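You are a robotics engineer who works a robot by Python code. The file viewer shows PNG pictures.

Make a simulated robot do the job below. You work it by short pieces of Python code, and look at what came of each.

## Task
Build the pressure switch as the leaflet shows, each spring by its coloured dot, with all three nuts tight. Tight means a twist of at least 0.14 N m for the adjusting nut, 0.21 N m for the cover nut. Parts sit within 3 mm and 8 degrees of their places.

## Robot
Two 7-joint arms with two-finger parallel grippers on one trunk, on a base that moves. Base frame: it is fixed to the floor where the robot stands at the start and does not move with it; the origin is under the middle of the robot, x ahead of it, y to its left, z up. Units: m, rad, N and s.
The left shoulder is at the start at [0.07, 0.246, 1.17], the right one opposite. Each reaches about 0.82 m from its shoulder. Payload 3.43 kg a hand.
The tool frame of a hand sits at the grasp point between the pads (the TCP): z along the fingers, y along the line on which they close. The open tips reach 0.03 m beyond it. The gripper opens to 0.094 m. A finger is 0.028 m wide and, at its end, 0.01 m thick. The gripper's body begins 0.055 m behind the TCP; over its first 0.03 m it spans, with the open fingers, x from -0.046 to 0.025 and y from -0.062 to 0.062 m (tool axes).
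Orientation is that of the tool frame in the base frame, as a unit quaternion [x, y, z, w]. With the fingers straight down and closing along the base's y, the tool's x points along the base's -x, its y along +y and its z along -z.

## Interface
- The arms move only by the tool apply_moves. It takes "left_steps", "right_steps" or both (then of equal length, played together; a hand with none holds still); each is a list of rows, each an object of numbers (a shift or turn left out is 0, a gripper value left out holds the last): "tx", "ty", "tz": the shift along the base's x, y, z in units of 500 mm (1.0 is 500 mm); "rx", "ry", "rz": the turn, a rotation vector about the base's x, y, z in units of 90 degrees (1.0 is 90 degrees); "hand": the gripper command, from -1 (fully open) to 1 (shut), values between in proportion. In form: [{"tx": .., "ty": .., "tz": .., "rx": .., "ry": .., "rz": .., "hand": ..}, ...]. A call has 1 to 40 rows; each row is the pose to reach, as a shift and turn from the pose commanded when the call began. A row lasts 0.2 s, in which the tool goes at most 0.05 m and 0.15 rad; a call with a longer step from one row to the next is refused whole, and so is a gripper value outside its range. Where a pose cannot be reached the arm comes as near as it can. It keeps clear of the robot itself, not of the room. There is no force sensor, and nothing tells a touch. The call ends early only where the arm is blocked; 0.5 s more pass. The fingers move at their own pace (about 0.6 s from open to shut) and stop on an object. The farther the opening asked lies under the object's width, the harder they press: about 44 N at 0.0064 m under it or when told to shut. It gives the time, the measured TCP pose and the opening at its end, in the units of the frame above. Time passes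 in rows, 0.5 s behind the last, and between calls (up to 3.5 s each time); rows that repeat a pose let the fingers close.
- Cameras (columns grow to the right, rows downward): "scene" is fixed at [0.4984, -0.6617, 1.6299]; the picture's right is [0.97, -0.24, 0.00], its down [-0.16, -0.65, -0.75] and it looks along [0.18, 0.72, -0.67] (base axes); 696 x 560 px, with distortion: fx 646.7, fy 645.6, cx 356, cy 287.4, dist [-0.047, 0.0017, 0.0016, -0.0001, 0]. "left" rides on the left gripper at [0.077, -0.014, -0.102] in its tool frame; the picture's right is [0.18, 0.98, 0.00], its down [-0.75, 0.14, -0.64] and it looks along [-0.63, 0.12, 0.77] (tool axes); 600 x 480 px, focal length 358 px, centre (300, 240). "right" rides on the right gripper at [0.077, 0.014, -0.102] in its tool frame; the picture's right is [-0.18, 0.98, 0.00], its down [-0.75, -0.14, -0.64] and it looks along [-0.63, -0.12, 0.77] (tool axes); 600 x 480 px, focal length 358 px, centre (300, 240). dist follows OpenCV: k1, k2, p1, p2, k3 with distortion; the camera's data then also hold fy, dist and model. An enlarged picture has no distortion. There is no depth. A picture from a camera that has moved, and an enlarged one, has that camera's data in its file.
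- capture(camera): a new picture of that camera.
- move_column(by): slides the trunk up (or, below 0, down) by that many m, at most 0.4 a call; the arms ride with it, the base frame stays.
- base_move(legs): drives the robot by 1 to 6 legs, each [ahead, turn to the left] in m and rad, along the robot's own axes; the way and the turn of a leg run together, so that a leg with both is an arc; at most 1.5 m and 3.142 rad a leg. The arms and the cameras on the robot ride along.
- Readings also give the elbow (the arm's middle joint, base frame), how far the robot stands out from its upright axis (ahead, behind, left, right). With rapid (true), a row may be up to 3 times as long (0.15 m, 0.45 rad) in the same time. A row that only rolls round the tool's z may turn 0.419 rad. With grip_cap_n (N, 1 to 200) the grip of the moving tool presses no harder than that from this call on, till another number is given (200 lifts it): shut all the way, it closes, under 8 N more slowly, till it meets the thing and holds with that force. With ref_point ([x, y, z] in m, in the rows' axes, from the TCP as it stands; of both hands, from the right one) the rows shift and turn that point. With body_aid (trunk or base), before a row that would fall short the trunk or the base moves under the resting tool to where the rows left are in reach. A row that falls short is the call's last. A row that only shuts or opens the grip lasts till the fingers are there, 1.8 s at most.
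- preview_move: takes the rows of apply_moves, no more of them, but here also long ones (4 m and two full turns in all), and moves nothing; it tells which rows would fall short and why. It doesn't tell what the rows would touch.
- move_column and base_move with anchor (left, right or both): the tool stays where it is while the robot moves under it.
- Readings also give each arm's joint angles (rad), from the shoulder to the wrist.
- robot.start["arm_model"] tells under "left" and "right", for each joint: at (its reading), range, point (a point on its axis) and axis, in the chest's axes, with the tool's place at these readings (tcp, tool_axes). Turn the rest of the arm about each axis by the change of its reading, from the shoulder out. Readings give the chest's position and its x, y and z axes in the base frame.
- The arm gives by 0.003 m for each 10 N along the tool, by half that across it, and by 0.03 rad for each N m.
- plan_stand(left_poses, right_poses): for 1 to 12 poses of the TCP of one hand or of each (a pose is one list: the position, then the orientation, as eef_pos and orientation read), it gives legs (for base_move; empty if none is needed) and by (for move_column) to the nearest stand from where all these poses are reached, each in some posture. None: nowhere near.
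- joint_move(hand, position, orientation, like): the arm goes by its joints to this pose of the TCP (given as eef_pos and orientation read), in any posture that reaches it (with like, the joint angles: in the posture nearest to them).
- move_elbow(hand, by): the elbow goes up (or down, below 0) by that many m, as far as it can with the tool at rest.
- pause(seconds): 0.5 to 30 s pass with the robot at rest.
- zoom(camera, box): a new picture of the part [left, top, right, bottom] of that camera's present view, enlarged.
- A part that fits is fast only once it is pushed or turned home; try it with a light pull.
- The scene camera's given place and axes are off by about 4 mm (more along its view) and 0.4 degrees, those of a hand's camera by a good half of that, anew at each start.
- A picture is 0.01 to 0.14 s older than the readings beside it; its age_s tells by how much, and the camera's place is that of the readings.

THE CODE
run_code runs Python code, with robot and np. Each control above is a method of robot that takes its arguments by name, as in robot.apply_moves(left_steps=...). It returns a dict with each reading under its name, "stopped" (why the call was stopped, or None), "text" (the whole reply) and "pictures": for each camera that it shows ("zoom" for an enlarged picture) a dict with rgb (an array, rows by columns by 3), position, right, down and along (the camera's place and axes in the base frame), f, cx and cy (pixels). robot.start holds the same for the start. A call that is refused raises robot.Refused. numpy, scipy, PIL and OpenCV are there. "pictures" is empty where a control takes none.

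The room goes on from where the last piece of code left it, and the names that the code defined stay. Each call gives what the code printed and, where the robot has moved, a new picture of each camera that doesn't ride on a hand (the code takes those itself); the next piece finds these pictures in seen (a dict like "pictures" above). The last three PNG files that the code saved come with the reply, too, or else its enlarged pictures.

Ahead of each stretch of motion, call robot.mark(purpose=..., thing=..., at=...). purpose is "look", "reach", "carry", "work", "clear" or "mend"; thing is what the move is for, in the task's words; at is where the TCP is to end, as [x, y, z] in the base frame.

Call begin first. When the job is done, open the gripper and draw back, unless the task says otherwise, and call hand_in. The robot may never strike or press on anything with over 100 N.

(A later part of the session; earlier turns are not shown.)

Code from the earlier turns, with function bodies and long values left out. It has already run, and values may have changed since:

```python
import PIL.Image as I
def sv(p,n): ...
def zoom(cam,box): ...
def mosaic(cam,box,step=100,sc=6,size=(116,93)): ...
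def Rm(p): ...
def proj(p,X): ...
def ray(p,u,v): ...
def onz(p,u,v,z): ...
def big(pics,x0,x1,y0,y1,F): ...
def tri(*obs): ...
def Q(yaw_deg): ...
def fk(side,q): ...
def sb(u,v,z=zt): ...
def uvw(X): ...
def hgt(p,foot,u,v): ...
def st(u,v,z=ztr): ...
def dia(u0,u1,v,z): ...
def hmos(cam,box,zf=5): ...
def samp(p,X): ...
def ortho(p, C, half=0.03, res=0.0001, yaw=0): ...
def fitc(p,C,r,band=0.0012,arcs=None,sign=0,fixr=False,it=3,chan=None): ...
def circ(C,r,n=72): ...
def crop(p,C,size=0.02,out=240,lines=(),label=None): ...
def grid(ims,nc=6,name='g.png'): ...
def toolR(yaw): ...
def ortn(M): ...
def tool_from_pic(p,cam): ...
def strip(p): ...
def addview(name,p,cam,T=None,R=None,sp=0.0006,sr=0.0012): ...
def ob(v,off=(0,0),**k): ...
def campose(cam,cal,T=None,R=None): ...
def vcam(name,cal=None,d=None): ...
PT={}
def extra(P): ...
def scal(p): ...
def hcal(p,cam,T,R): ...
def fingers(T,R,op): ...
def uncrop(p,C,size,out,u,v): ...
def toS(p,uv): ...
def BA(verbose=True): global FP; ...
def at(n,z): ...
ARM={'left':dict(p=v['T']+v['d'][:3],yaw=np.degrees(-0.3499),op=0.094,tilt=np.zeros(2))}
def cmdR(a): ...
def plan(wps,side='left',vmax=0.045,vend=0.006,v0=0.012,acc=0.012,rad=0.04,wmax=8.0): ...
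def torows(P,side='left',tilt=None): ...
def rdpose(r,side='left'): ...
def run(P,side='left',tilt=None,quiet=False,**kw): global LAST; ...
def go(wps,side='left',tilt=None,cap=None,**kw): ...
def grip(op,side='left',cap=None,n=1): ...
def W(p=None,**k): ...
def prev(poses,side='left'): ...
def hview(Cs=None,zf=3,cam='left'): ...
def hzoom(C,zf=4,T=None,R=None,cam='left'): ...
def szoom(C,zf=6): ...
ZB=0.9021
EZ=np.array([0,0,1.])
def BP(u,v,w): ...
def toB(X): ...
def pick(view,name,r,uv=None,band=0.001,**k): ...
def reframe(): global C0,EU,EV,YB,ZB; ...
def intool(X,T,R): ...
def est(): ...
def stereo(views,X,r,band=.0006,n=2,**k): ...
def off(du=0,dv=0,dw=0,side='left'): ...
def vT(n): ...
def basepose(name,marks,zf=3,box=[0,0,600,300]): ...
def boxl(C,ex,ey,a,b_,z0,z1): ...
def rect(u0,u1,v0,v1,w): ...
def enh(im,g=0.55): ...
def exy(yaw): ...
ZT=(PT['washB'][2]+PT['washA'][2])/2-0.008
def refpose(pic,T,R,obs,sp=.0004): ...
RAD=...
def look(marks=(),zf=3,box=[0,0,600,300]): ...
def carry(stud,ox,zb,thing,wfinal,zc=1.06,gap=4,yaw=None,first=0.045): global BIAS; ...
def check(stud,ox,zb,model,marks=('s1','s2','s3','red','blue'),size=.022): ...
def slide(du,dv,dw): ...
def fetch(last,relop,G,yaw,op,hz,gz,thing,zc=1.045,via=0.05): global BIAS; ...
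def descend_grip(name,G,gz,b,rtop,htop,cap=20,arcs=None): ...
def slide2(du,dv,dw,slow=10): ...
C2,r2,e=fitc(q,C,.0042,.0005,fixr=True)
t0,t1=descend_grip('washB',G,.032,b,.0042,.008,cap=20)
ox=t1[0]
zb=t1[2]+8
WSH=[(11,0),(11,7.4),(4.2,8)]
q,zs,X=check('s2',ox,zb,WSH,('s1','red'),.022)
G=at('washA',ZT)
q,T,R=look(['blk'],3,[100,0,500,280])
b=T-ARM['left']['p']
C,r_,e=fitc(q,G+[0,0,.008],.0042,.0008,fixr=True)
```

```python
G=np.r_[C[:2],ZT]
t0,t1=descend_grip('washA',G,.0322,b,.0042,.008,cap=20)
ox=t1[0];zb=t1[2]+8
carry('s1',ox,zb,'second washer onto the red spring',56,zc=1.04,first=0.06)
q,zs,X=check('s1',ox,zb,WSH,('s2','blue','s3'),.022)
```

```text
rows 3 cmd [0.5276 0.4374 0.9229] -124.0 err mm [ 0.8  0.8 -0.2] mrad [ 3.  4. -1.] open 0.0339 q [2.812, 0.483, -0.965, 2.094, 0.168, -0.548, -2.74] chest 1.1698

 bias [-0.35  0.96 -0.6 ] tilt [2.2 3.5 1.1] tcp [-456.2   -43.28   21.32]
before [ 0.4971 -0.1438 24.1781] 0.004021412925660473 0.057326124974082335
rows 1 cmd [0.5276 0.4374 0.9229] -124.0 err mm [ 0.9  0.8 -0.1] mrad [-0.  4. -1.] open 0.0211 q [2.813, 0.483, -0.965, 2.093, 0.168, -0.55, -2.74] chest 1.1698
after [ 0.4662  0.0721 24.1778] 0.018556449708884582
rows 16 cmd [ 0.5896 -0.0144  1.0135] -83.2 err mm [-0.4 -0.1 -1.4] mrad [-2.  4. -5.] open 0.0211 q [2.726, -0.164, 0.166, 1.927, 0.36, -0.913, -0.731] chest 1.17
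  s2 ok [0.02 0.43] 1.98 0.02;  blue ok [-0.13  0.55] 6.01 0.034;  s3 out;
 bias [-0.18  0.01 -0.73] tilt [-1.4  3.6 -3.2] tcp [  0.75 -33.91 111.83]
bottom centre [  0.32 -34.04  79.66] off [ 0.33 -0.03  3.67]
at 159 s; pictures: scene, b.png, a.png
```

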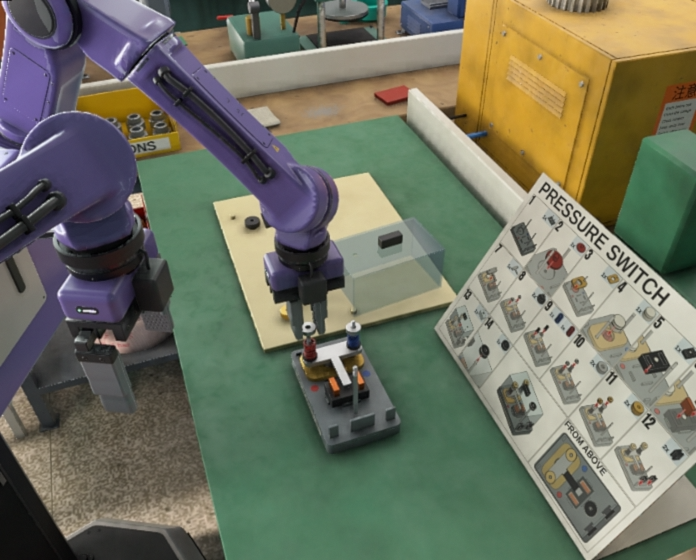

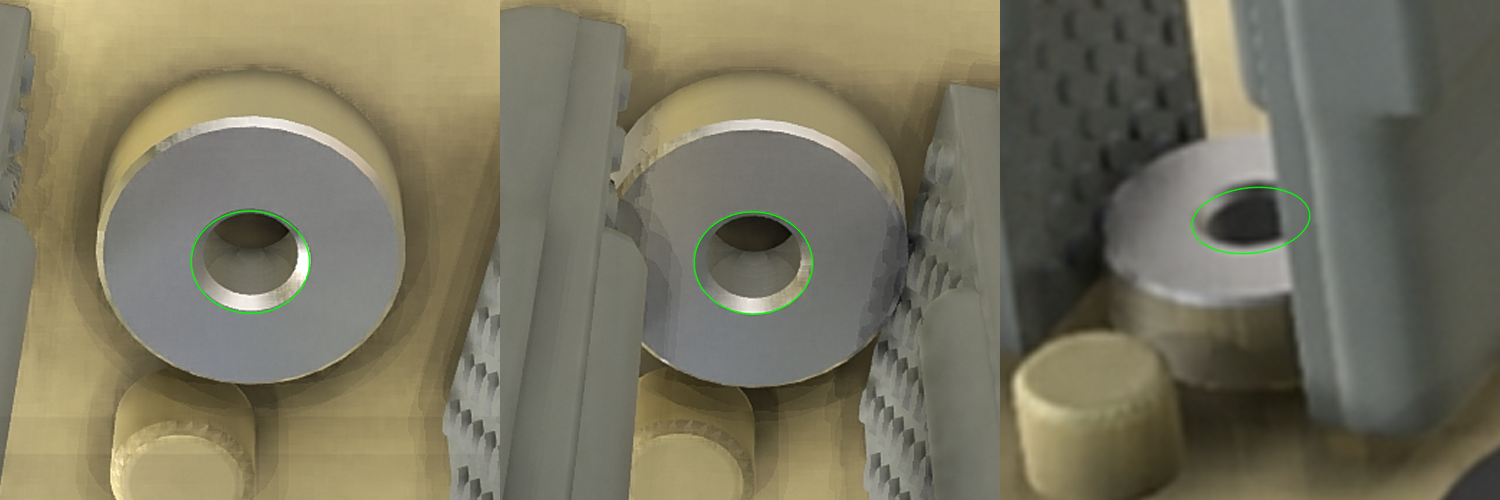

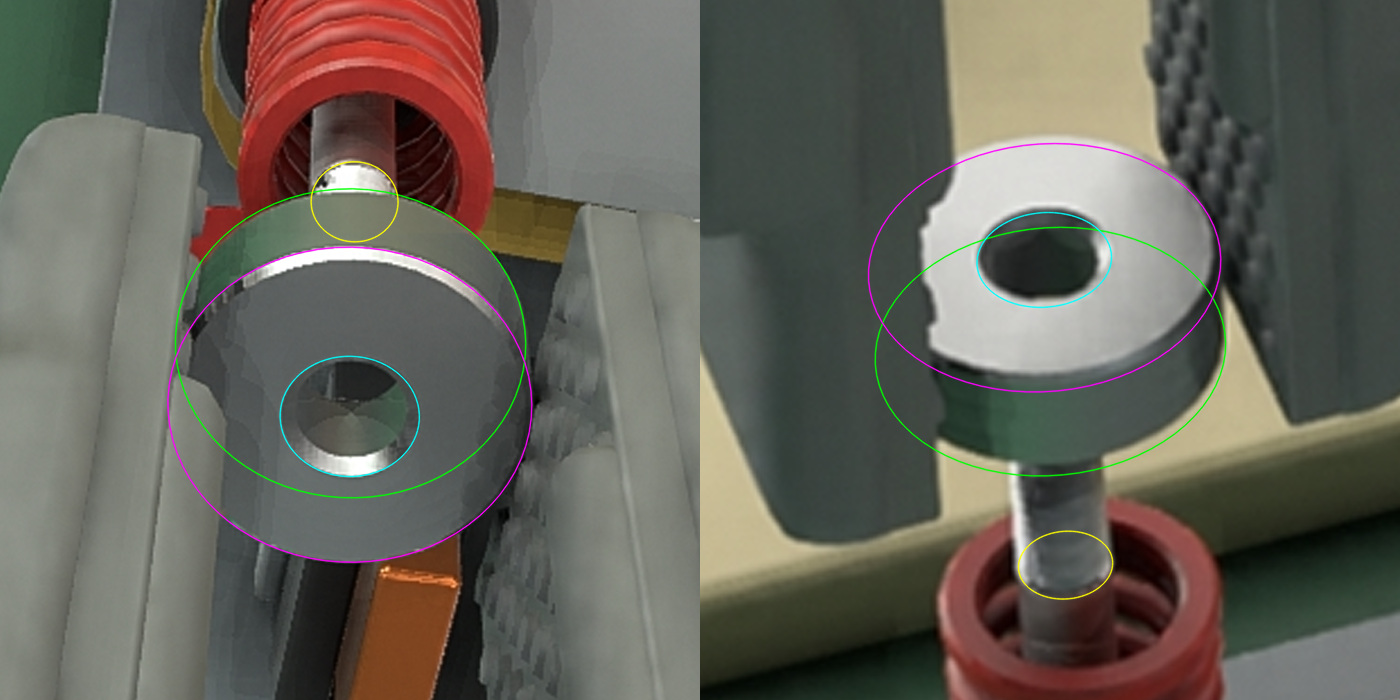

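```python
slide(-.15,0,-23.8)
q,zs,X=check('s1',ox,zb,WSH,('s2','blue'),.022)
def baseshift(names=('red','blue','s3','s1','s2')):
    zs=szoom(BP(50,0,45));out={}
    for n in names:
        C,r_,e=fitc(zs,PT[n],RAD[n],.001);C0_,r0,e0=fitc(vcam('S'),PT[n],RAD[n],.001)
        out[n]=C-C0_;print(n,(toB(C)-toB(C0_))[:2].round(2),round(r_*1000,2),round(e,2),end='; ')
    print();return zs
zs=baseshift();sv(zs,'b.png')
```

```text
rows 5 cmd [ 0.5895 -0.0143  0.9897] -83.2 err mm [ 0.6 -0.2 -0.6] mrad [-2.  4. -4.] open 0.0211 q [2.674, -0.173, 0.164, 1.934, 0.342, -0.84, -0.752] chest 1.17
  s2 ok [0.36 0.53] 1.98 0.018;  blue ok [0.15 0.65] 6.0 0.034;
 bias [-0.49 -0.34 -0.52] tilt [-2.4  2.8 -3.5] tcp [  0.91 -34.27  88.24]
bottom centre [  0.51 -34.37  56.07] off [  0.53  -0.36 -19.92]
red [ 0.07 -0.  ] 6.01 0.02; blue [-0.05  0.01] 6.08 0.02; s3 [-0.05  0.01] 2.01 0.02; s1 [0.01 0.  ] 2.0 0.02; s2 [-0.09  0.03] 2.01 0.02;
at 161 s; pictures: scene, a.png, b.png
```

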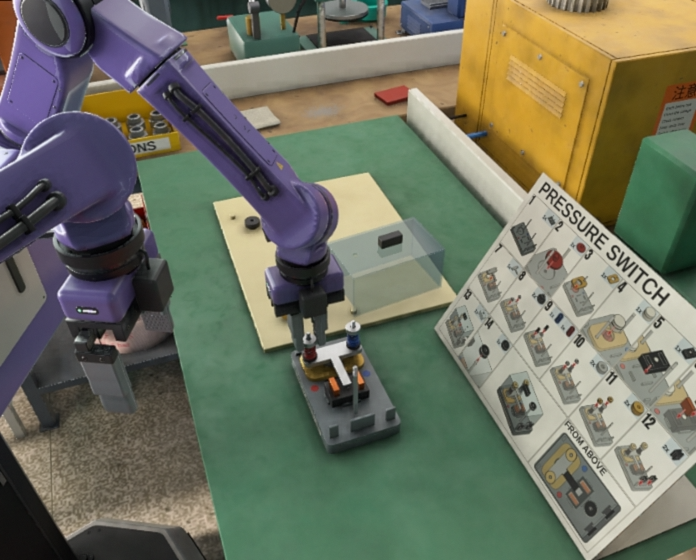

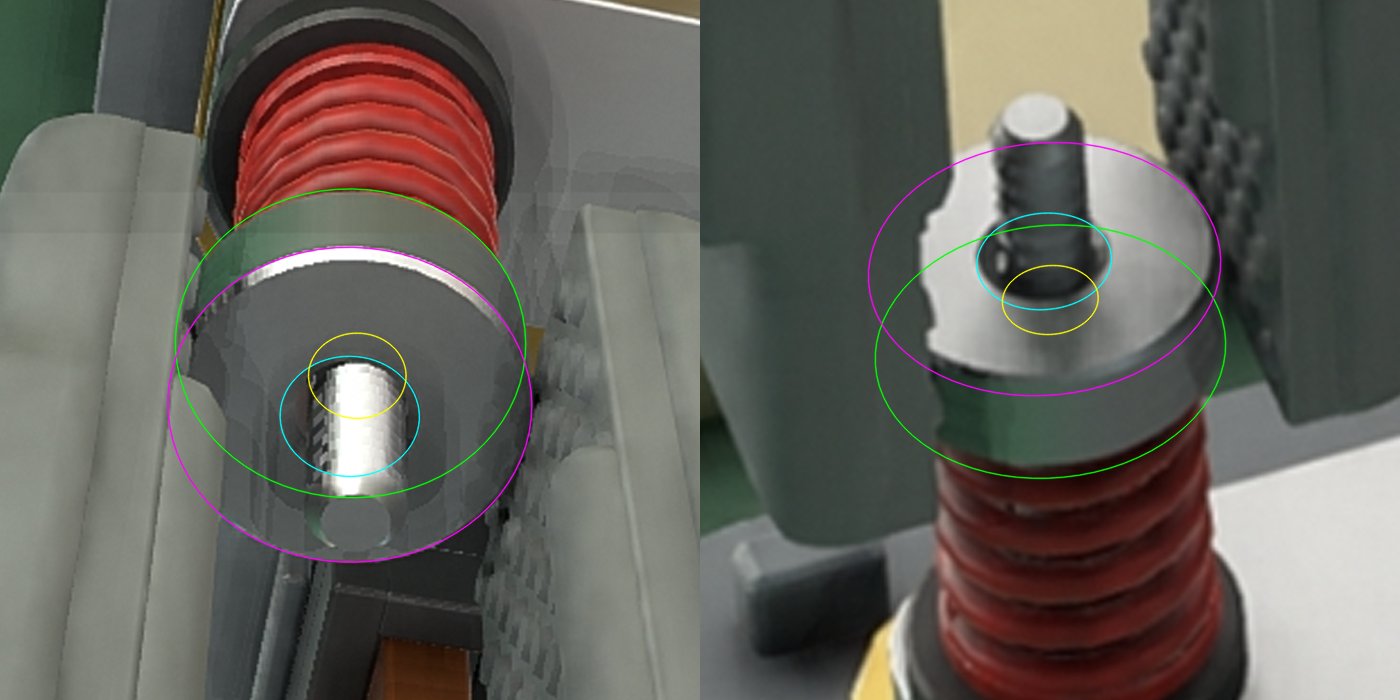

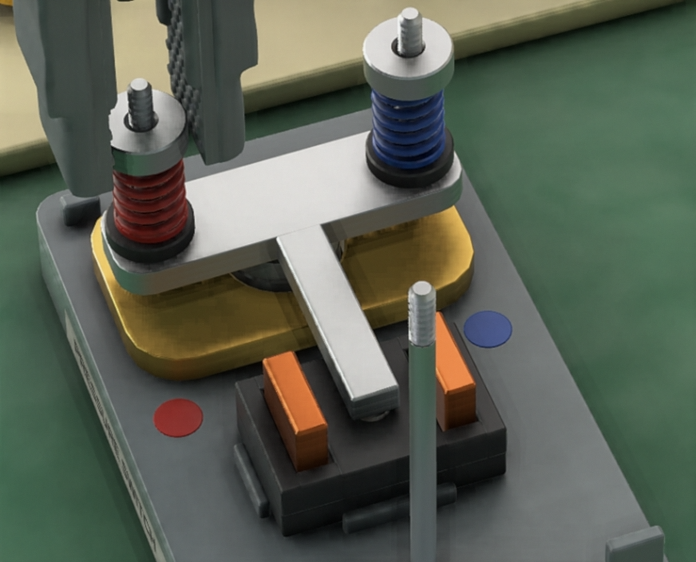

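```python
G=at('nutB',ZT);BTRAY=np.array([-0.0004,0.0007,-0.0006])
fetch('second washer',0.034,G,20,0.038,0.058,0.035,'first adjusting nut',zc=1.02,via=0.015)
q,T,R=look(['nutB'],4,[180,70,420,240]);b=T-ARM['left']['p']
sv(q,'a.png')
s=PT['s1']
prev([[.58,.11,1.04,20],[s[0],s[1],1.04,70],[s[0],s[1],1.02,120],[s[0],s[1],1.0,120],[s[0],s[1],1.0,40],[s[0],s[1],1.0,-40],[s[0],s[1],1.0,-120],[s[0],s[1],1.0,-200]])
```

```text
rows 1 cmd [ 0.5895 -0.0143  0.9897] -83.2 err mm [ 0.4 -0.2 -0.9] mrad [-2.  4. -4.] open 0.0343 q [2.674, -0.173, 0.164, 1.936, 0.34, -0.838, -0.752] chest 1.17
rows 17 cmd [0.5768 0.1166 0.9487] 20.0 err mm [-0.6  2.1 -0.6] mrad [-2. -2.  1.] open 0.0376 q [2.67, -0.171, -0.155, 2.199, 0.606, -0.618, 0.407] chest 1.1703
  nutB BAD [-0.72 -0.16] 3.63 0.021;
 bias [-0.5   0.89 -0.6 ] tilt [-1.1 -2.1  2.8] tcp [-131.78  -31.68   47.15]
left hand would fall short: row 8 (row 8: the arm would meet the robot's body; short by 0.0 m and 0.332 rad; another posture of the arm reaches the last pose; with body_aid the robot looks for a place from which the rows are in reach)
at 165 s; pictures: scene, a.png
```

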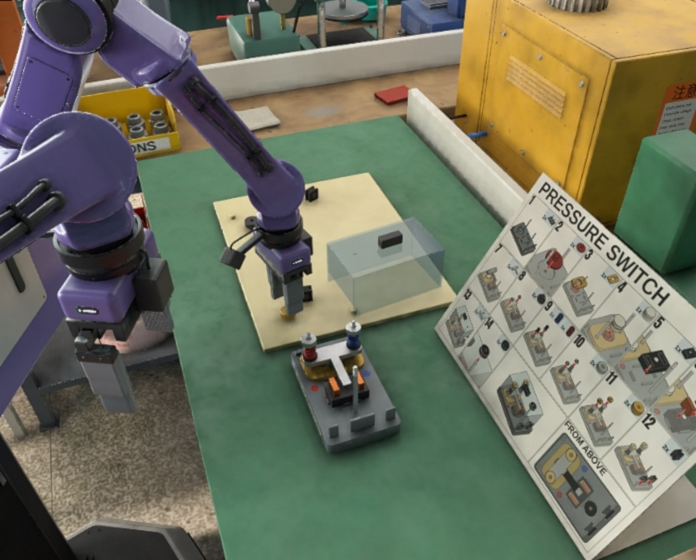

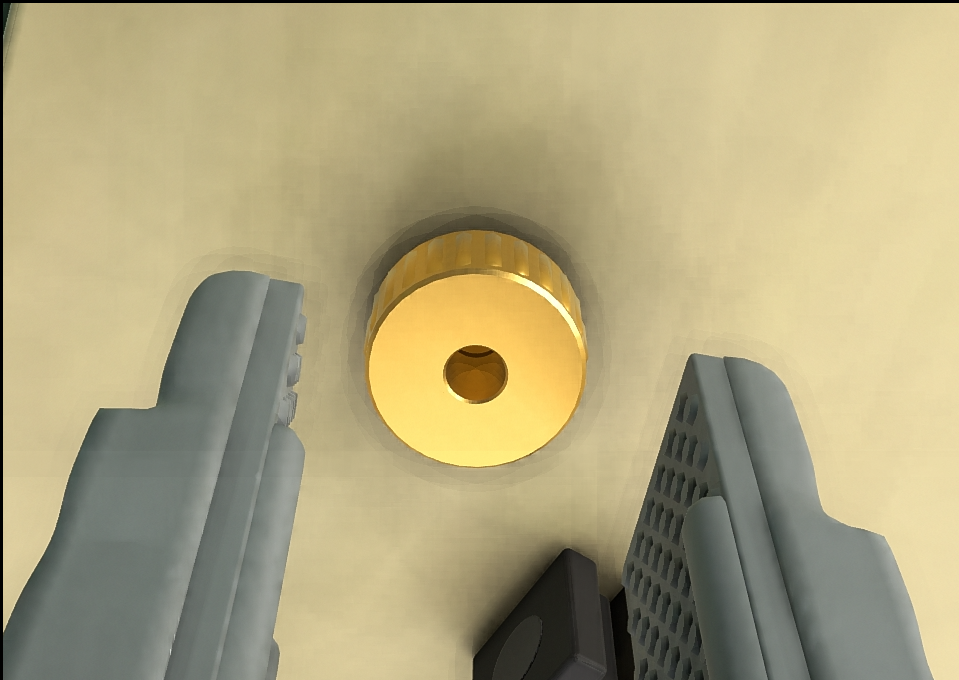

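```python
RAD.update(nutA=.00362,nutB=.00362,blk=.0035)
C,r_,e=fitc(q,PT['nutB'],.00362,.001,fixr=True);G=np.r_[C[:2],ZT]
t0,t1=descend_grip('x',G,.035,b,.00362,.015,cap=12)
ox=t1[0];zb=t1[2]+15
NUT=[(12.7,4.5),(12.7,14.4),(3.62,15)]
BBASE=np.array([-0.0003,0.0003,-0.0006])
carry('s1',ox,zb,'first adjusting nut onto the red-side stud',64,zc=1.04,first=0.03,yaw=118,gap=3)
q,zs,X=check('s1',ox,zb,NUT,('s2','red','blue','s3'),.024)
C=stereo([q,zs],X+[0,0,.015],.00362,.0008)
```

```text
rows 3 cmd [0.5761 0.1163 0.9257] 20.0 err mm [-0.8  1.  -1.3] mrad [-2. -2.  1.] open 0.0376 q [2.601, -0.15, -0.143, 2.19, 0.6, -0.539, 0.374] chest 1.1703

 bias [-0.58  0.63 -0.68] tilt [-1.8 -3.8  2.9] tcp [-131.33  -32.48   24.06]
before [-0.7552  0.4707 19.9191] 0.003656346174441748 0.017950186569644897
rows 1 cmd [0.5761 0.1163 0.9257] 20.0 err mm [-0.5  1.1 -1.2] mrad [-2. -2.  1.] open 0.0245 q [2.601, -0.148, -0.143, 2.189, 0.6, -0.541, 0.374] chest 1.1703
after [-0.975   0.0884 19.9195] 0.05120005125908057
rows 17 cmd [ 0.59   -0.0148  1.0155] 118.0 err mm [-0.3  0.8 -0.5] mrad [-2.  4. -5.] open 0.0245 q [2.744, -0.248, 0.122, 1.925, 0.499, -0.934, 2.688] chest 1.17
  s2 ok [-0.19  0.23] 1.98 0.018;  red ok [-0.12  0.16] 5.96 0.034;  blue out;  s3 out;
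 bias [ 0.01  0.1  -0.79] tilt [-1.8  2.5 -3.4] tcp [  1.13 -33.36 113.71]
bottom centre [  0.27 -33.81  78.79] off [0.29 0.2  2.81]
  stereo [  0.45 -33.75  94.4 ] [0.1, 0.1] [(np.float64(3.61), 0.02), (np.float64(3.62), 0.06)]
at 172 s; pictures: scene, b.png, a.png
```

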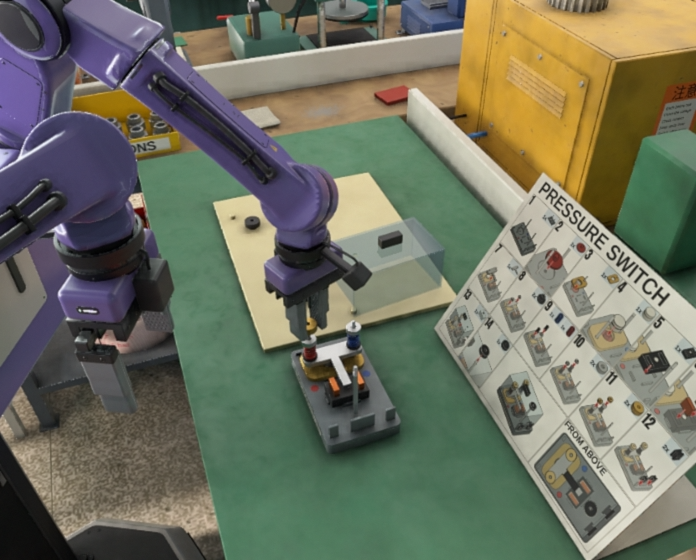

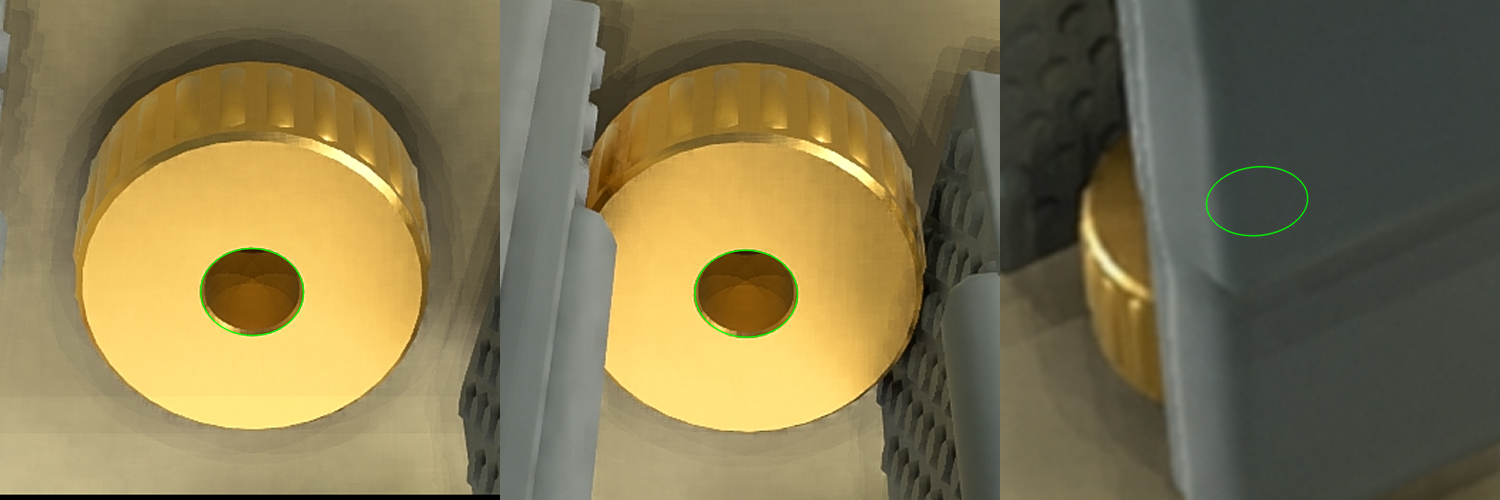

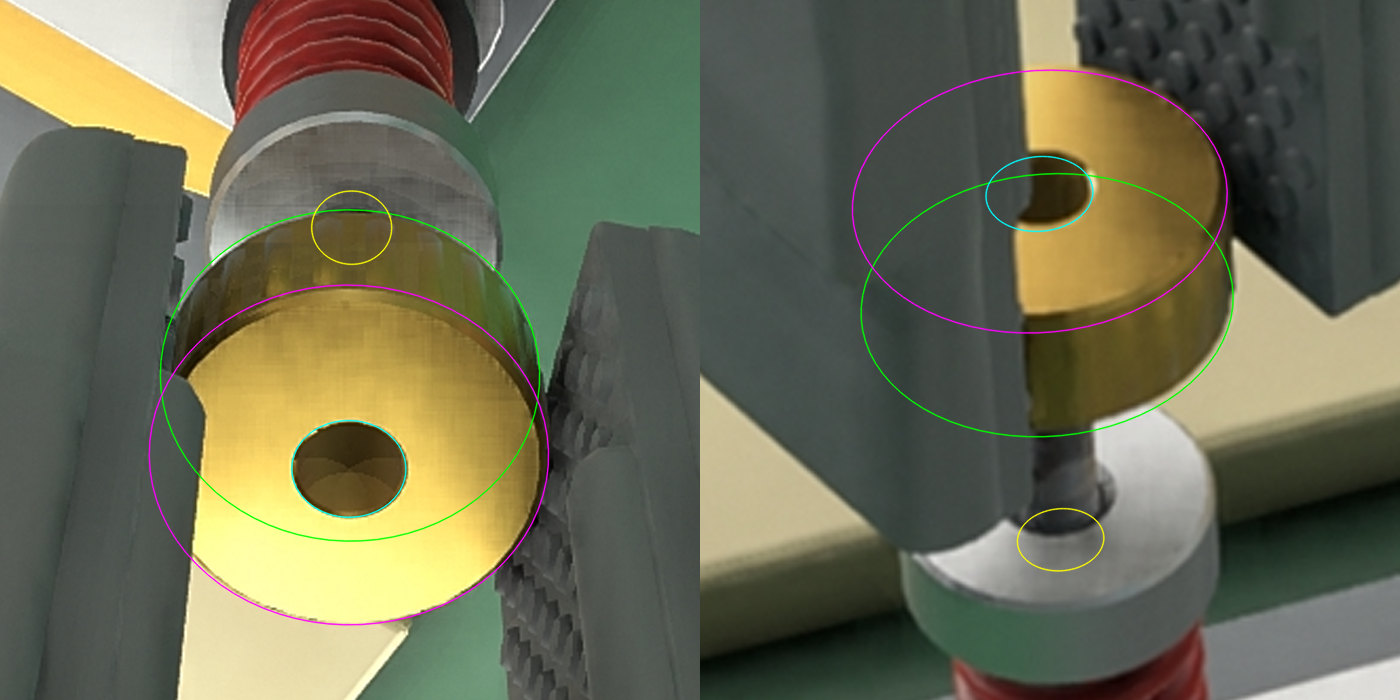

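```python
def nutstate(stud,htop,marks=('s1','s2','s3','red','blue'),rh=.00362,rn=.0127,name='a.png'):
    q,T,R=look([m for m in marks if m!=stud])
    X=np.r_[PT[stud][:2],ZB+htop/1000];zs=szoom(X);out=[]
    for p_ in (q,zs):
        C,r_,e=fitc(p_,X,rh,.0014,fixr=True)
        d=ray(p_,*proj(p_,C)[0]);o=p_['position'];t=((X-o)[:2]@d[:2])/(d[:2]@d[:2]);Y=o+t*d
        print('  top at w=%.2f lateral %.2f e %.3f'%(toB(Y)[2],np.linalg.norm((Y-X)[:2])*1000,e));out.append(Y)
    print('  in tool',intool(out[0],T,R).round(2))
    m=[circ(out[0],rh)]
    grid([crop(p_,X-[0,0,.006],.024,700,m) for p_ in (q,zs)],2,name);return q,zs,T,R,out
go([W(off(-.3,-.2,-1.5),v=.002,r=.0005),W(off(-.3,-.2,-8),v=.0025)],vend=.002,v0=.002)
q,zs,T,R,o=nutstate('s1',86.2)
```

```text
rows 4 cmd [ 0.5897 -0.0145  1.0075] 118.0 err mm [ 0.9  0.9 -0.6] mrad [-4.  5. -5.] open 0.0245 q [2.726, -0.25, 0.12, 1.929, 0.497, -0.911, 2.676] chest 1.1699
  s2 ok [-0.49  0.37] 1.97 0.019;  s3 out;  red ok [-0.3  0.4] 5.96 0.015;  blue out;
 bias [ 0.37  0.1  -0.65] tilt [-0.3  3.6 -3.5] tcp [  0.87 -33.21 105.85]
  top at w=85.88 lateral 0.26 e 0.021
  top at w=86.90 lateral 0.14 e 0.057
  in tool [-1.13  0.1  19.97]
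at 173 s; pictures: scene, a.png
```

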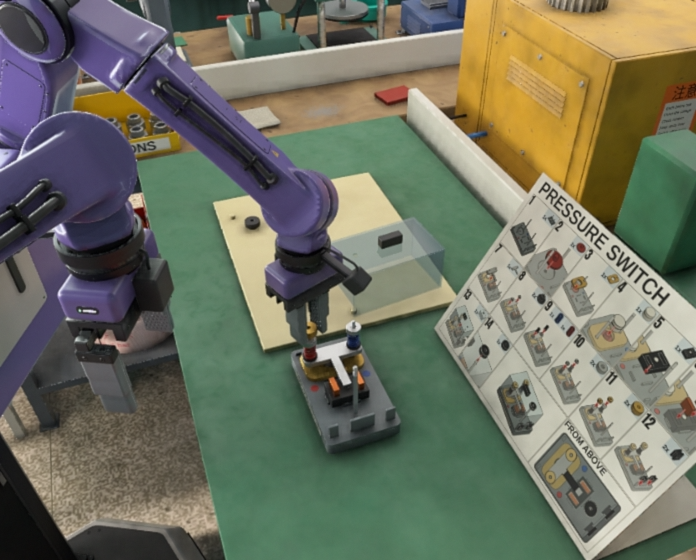

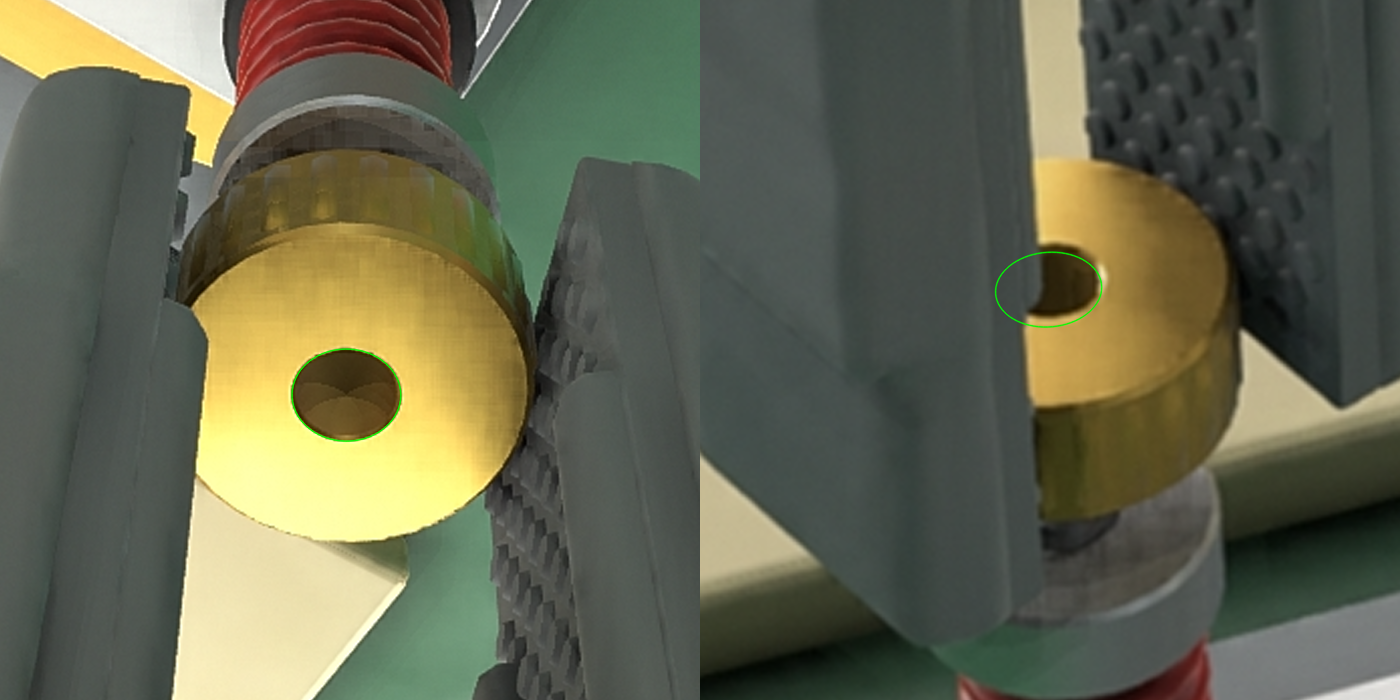

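```python
go([W(off(0,-.15,-5),v=.002)],vend=.002,v0=.002)
q,zs,T,R,o=nutstate('s1',81.7)
```

```text
rows 3 cmd [ 0.5896 -0.0146  1.0025] 118.0 err mm [0.6 0.2 2. ] mrad [-3.  2. -5.] open 0.0245 q [2.721, -0.25, 0.119, 1.929, 0.496, -0.902, 2.67] chest 1.1695
  s2 ok [-0.28 -1.09] 1.95 0.022;  s3 out;  red ok [ 0.81 -0.15] 5.89 0.03;  blue out;
 bias [0.13 0.58 1.83] tilt [-3.6  1.4 -4.4] tcp [  0.36 -33.54 103.33]
  top at w=83.99 lateral 0.21 e 0.060
  top at w=80.65 lateral 1.43 e 0.192
  in tool [-0.6   0.04 19.34]
at 174 s; pictures: scene, a.png
```

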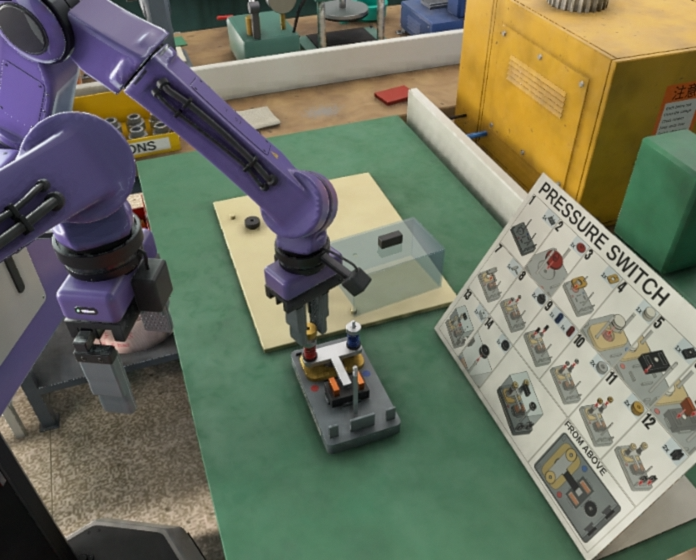

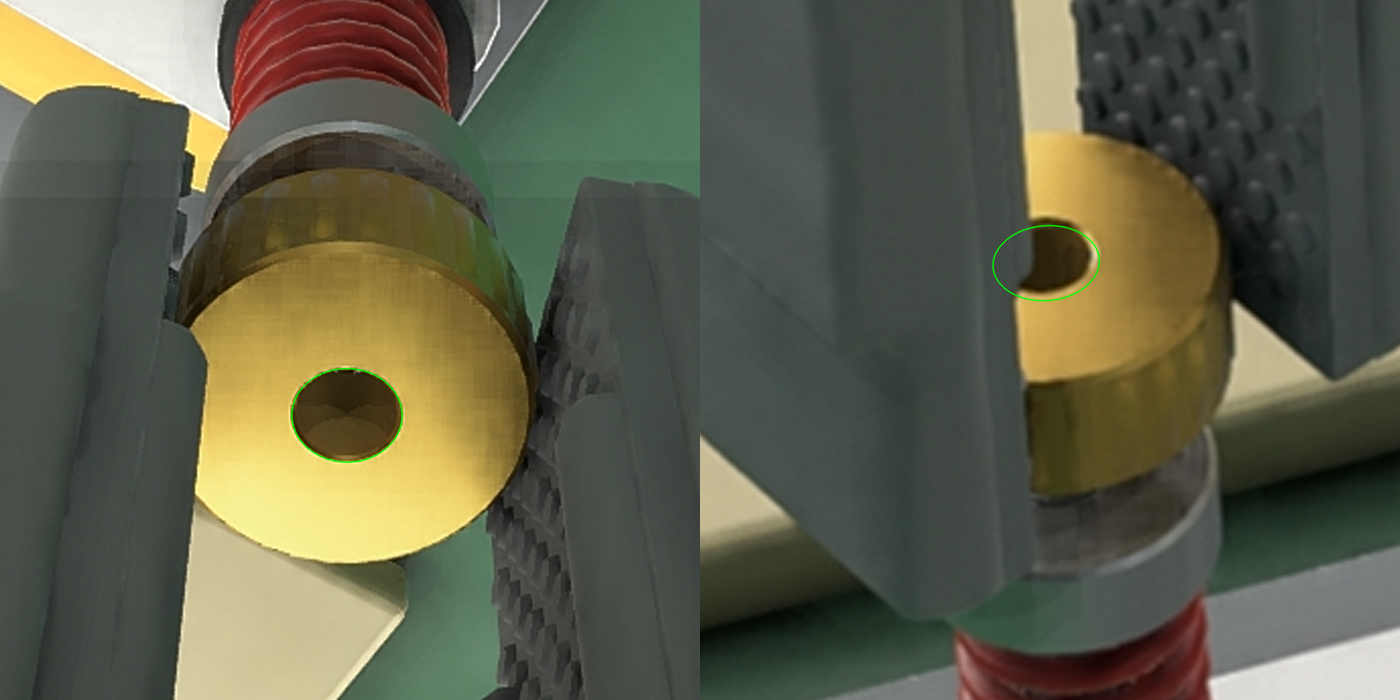

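```python
def turn(deg,dz,ox,cap=None,step=8.0):
    a=ARM['left'];axis=a['p']+toolR(a['yaw'])@[ox/1000,0,0];n=int(np.ceil(abs(deg)/step));P=[]
    for i in range(1,n+1):
        yw=a['yaw']+deg*i/n;P.append([*(axis+[0,0,dz/1000*i/n]-toolR(yw)@[ox/1000,0,0]),yw,a['op']])
    return run(P,**({} if cap is None else dict(grip_cap_n=cap)))
def knurl(T,R,X,rn=.0125):
    q=hzoom(X-[0,0,.004],5,T,R);th=np.radians(np.arange(-70,70,0.2));hs=np.arange(-.0105,-.0005,.00005)
    D=np.cos(th)[:,None]*R[:,0]+np.sin(th)[:,None]*R[:,1]
    return samp(q,X+rn*D[None]+hs[::-1,None,None]*EZ).astype(np.uint8)
KN=[knurl(T,R,o[0])]
robot.mark(purpose='work',thing='first adjusting nut: turn clockwise until tight',at=(ARM['left']['p']-[0,0,.003]).tolist())
turn(-90,0,ox)
q,zs,T,R,o=nutstate('s1',83.5);KN.append(knurl(T,R,o[0]));I.fromarray(np.vstack(KN)).save('b.png')
```

```text
rows 12 cmd [ 0.5883 -0.0142  1.0025] 28.0 err mm [0.6 0.4 0. ] mrad [ 0. -2. -2.] open 0.0241 q [2.651, 0.082, 0.311, 1.939, -0.073, -0.901, 1.541] chest 1.1695
  s2 BAD [-0.03  0.11] 2.36 0.085;  s3 out;  red ok [-1.14 -0.02] 5.96 0.029;  blue ok [-1.37 -0.24] 6.0 0.035;
 bias [0.71 0.4  0.22] tilt [ 0.  -3.6 -0.3] tcp [  0.06 -34.25 101.72]
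  top at w=84.05 lateral 0.01 e 0.053
  top at w=82.72 lateral 1.21 e 0.167
  in tool [-0.2   0.   17.67]
at 177 s; pictures: scene, a.png, b.png
```

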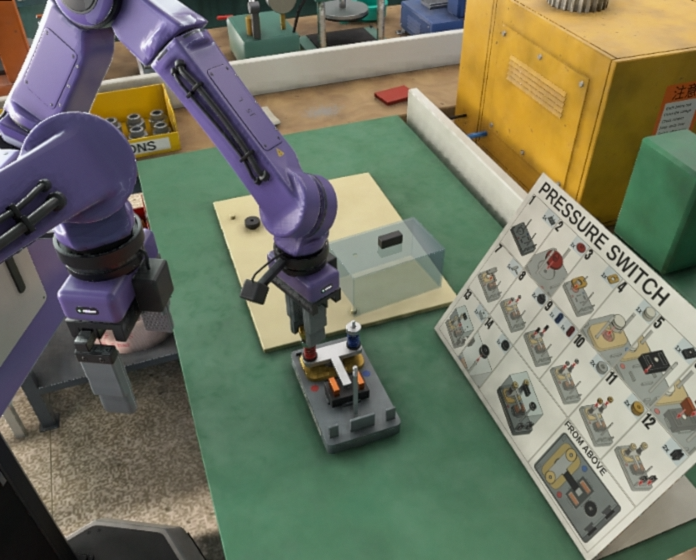

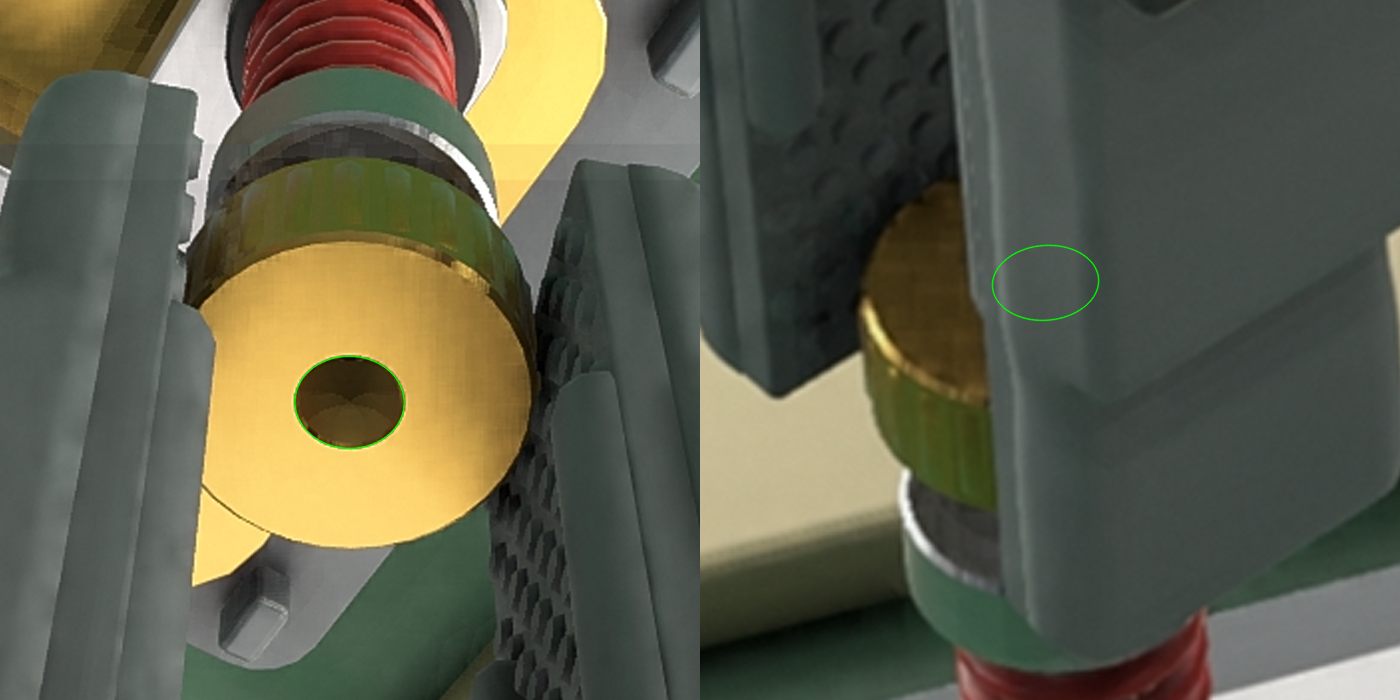

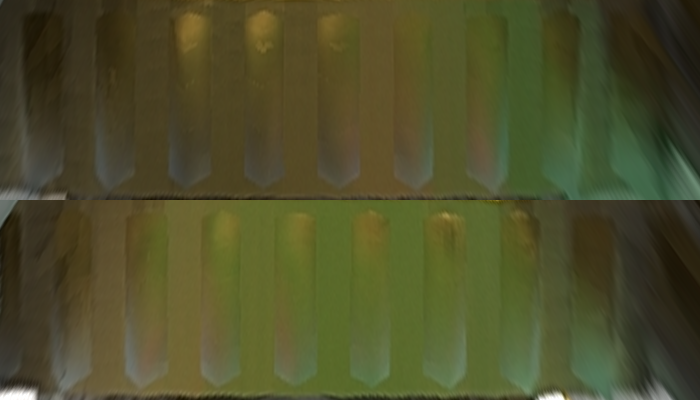

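```python
X=np.r_[PT['s1'][:2],ZB+.084];zs=szoom(X)
ims=[]
for w in (83.0,84.0,85.0):
    Y=np.r_[PT['s1'][:2],ZB+w/1000]
    ims.append(crop(zs,X-[0,0,.008],.022,600,[circ(Y-[0,0,.0007],.0126),circ(Y-[0,0,.0105],.0126),circ(np.r_[PT['s1'][:2],ZB+.0634],.011)],str(w)))
zr=zoom('right',[510,100,600,190]);zr.update({k:vcam('R1')[k] for k in ('position','right','down','along')})
grid(ims,3,'a.png');sv(zr,'b.png');baseshift(('red','blue','s3','s2'))
```

```text
red [0.06 0.  ] 6.02 0.02; blue [-0.05  0.02] 6.08 0.02; s3 [-0.05  0.  ] 2.02 0.02; s2 [-0.09  0.01] 2.01 0.02;
at 177 s; pictures: a.png, b.png
```

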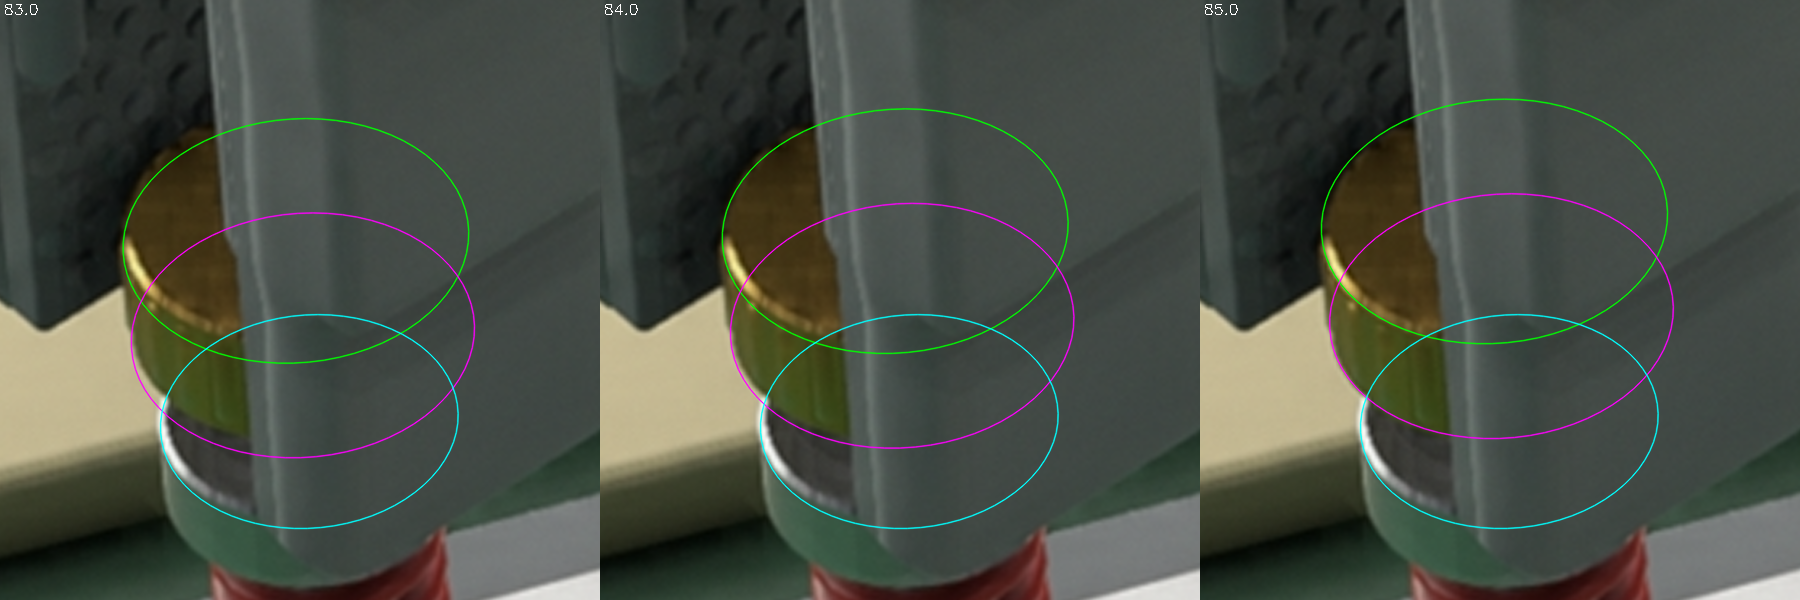

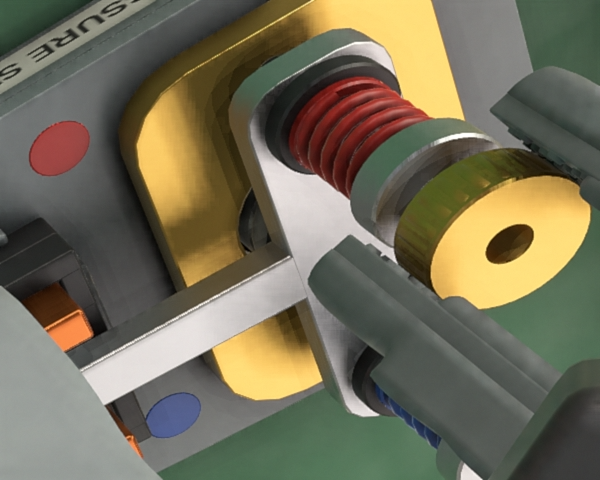

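```python
def rzoom(box=[510,100,600,190]):
    zr=zoom('right',box);q0=vcam('R1');zr.update({k:q0[k] for k in ('position','right','down','along')})
    C,r_,e=fitc(zr,PT['red'],.006,.002)
    if abs(r_-.006)<.0003 and e<.05:
        d=proj(zr,C)[0]-proj(zr,PT['red'])[0];zr['cx']+=d[0];zr['cy']+=d[1]
    else: print('right ref bad')
    return zr
def axis_h(p_,stud,w,rh=.00362,band=.0012):
    X=np.r_[PT[stud][:2],ZB+w/1000]
    for i in range(2):
        C,r_,e=fitc(p_,X,rh,band,fixr=True);d=ray(p_,*proj(p_,C)[0]);o=p_['position'];t=((X-o)[:2]@d[:2])/(d[:2]@d[:2]);Y=o+t*d;X=np.r_[X[:2],Y[2]]
    return round(toB(Y)[2],2),round(np.linalg.norm((Y-X)[:2])*1000,2),round(e,3)
print('right',axis_h(rzoom(),'s1',84.8))
ox=-0.9
turn(-111,-0.5,ox,cap=25)
q,zs,T,R,o=nutstate('s1',84.3);KN.append(knurl(T,R,o[0]));I.fromarray(np.vstack(KN)).save('b.png')
print('scene',axis_h(zs,'s1',84.3),'right',axis_h(rzoom(),'s1',84.3))
```

```text
right (np.float64(84.53), np.float64(0.27), 0.003)
rows 14 cmd [ 0.5889 -0.0128  1.002 ] -83.0 err mm [ 0.2  0.1 -0.3] mrad [-4. -4. -3.] open 0.0234 q [2.424, 0.515, 0.649, 1.944, -0.618, -1.199, 0.129] chest 1.1697
  s2 ok [-0.93  1.06] 1.96 0.018;  s3 out;  red BAD [ 0.5  -0.05] 6.51 0.137;  blue ok [-0.9   1.14] 5.98 0.037;
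 bias [ 0.2  -0.24  0.48] tilt [-5.9 -4.2 -3. ] tcp [ -0.59 -34.   101.48]
  top at w=83.78 lateral 0.15 e 0.042
  top at w=84.40 lateral 0.08 e 0.023
  in tool [-0.44  0.08 17.71]
scene (np.float64(84.4), np.float64(0.07), 0.037) right (np.float64(85.74), np.float64(0.62), 0.199)
at 180 s; pictures: scene, a.png, b.png
```

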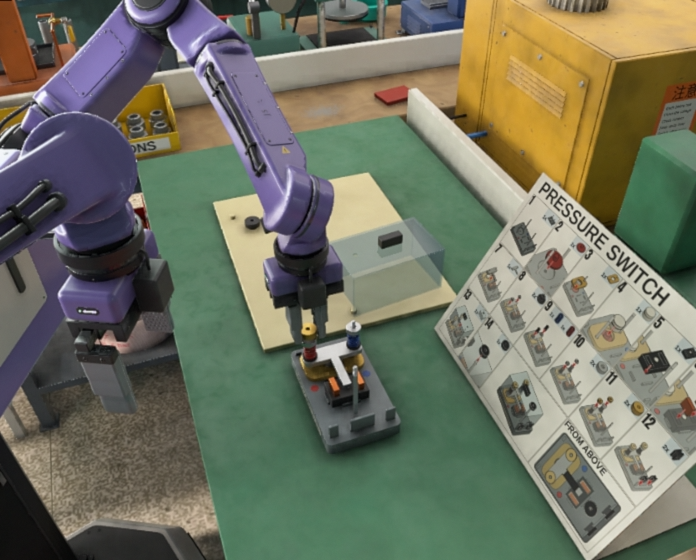

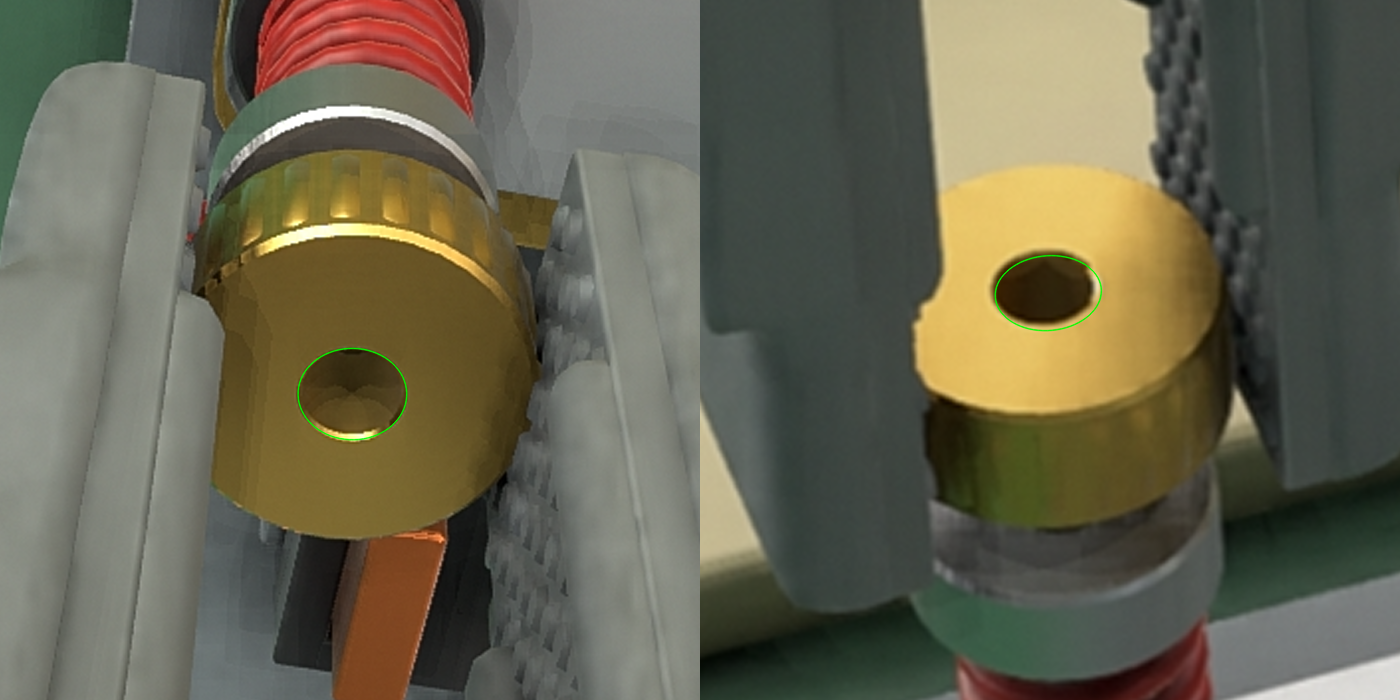

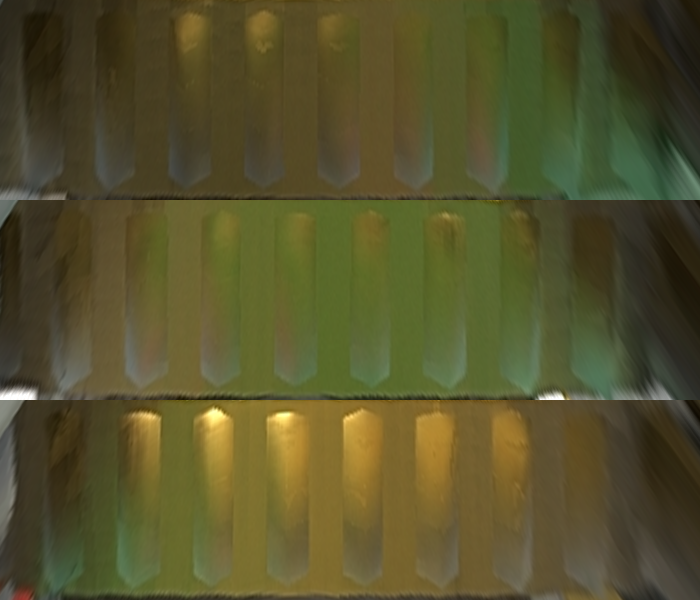

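```python
def prevturn(deg):
    a=ARM['left'];n=int(np.ceil(abs(deg)/8));P=[[*a['p'],a['yaw']+deg*i/n,a['op']] for i in range(1,n+1)]
    return robot.preview_move(left_steps=torows(np.array(P)))['text']
print(prevturn(-200))
```

```text
every row is in reach
at 180 s; pictures: scene
```

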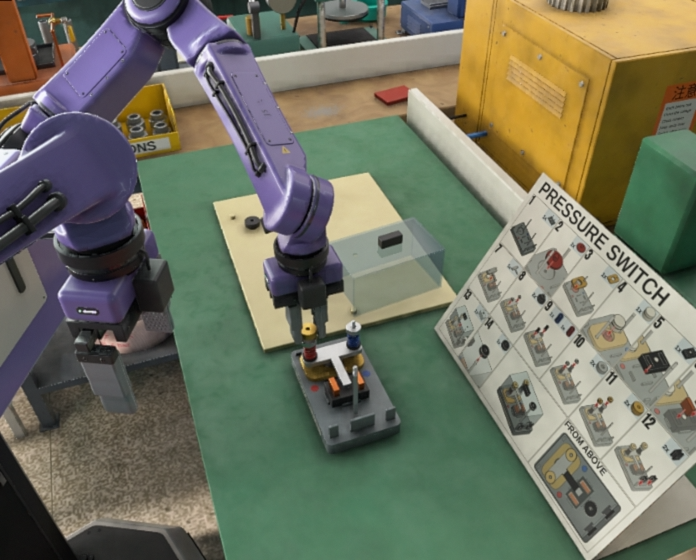

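```python
print(prevturn(-300))
ox=-0.7
turn(-180,-0.6,ox)
q,zs,T,R,o=nutstate('s1',83.6);KN.append(knurl(T,R,o[0]));I.fromarray(np.vstack(KN[-3:])).save('b.png')
print('scene',axis_h(zs,'s1',83.6),'right',axis_h(rzoom(),'s1',83.6));baseshift(('red','blue','s3','s2'));print(LAST['left_elbow'])
```

```text
every row is in reach
rows 23 cmd [ 0.5891 -0.0142  1.0014] -263.0 err mm [0.5 0.2 0.5] mrad [ 0. -6. -3.] open 0.0234 q [1.929, 0.798, 1.236, 1.936, -0.852, -1.696, -2.644] chest 1.1685
  s2 ok [-0.19 -0.15] 2.01 0.021;  s3 out;  red ok [0.26 0.09] 5.94 0.017;  blue ok [0.04 0.1 ] 5.99 0.003;
 bias [0.04 0.17 0.57] tilt [-1.1 -4.4 -1.4] tcp [  0.37 -34.1  100.97]
  top at w=83.33 lateral 0.06 e 0.020
  top at w=83.87 lateral 0.09 e 0.020
  in tool [-0.41  0.03 17.64]
scene (np.float64(83.87), np.float64(0.09), 0.035) right (np.float64(83.8), np.float64(0.45), 0.203)
red [ 0.05 -0.  ] 6.02 0.02; blue [-0.06  0.01] 6.08 0.02; s3 [-0.07 -0.  ] 2.02 0.02; s2 [-0.11  0.02] 2.02 0.02; 
[0.514, 0.3096, 1.236]
at 185 s; pictures: scene, a.png, b.png
```

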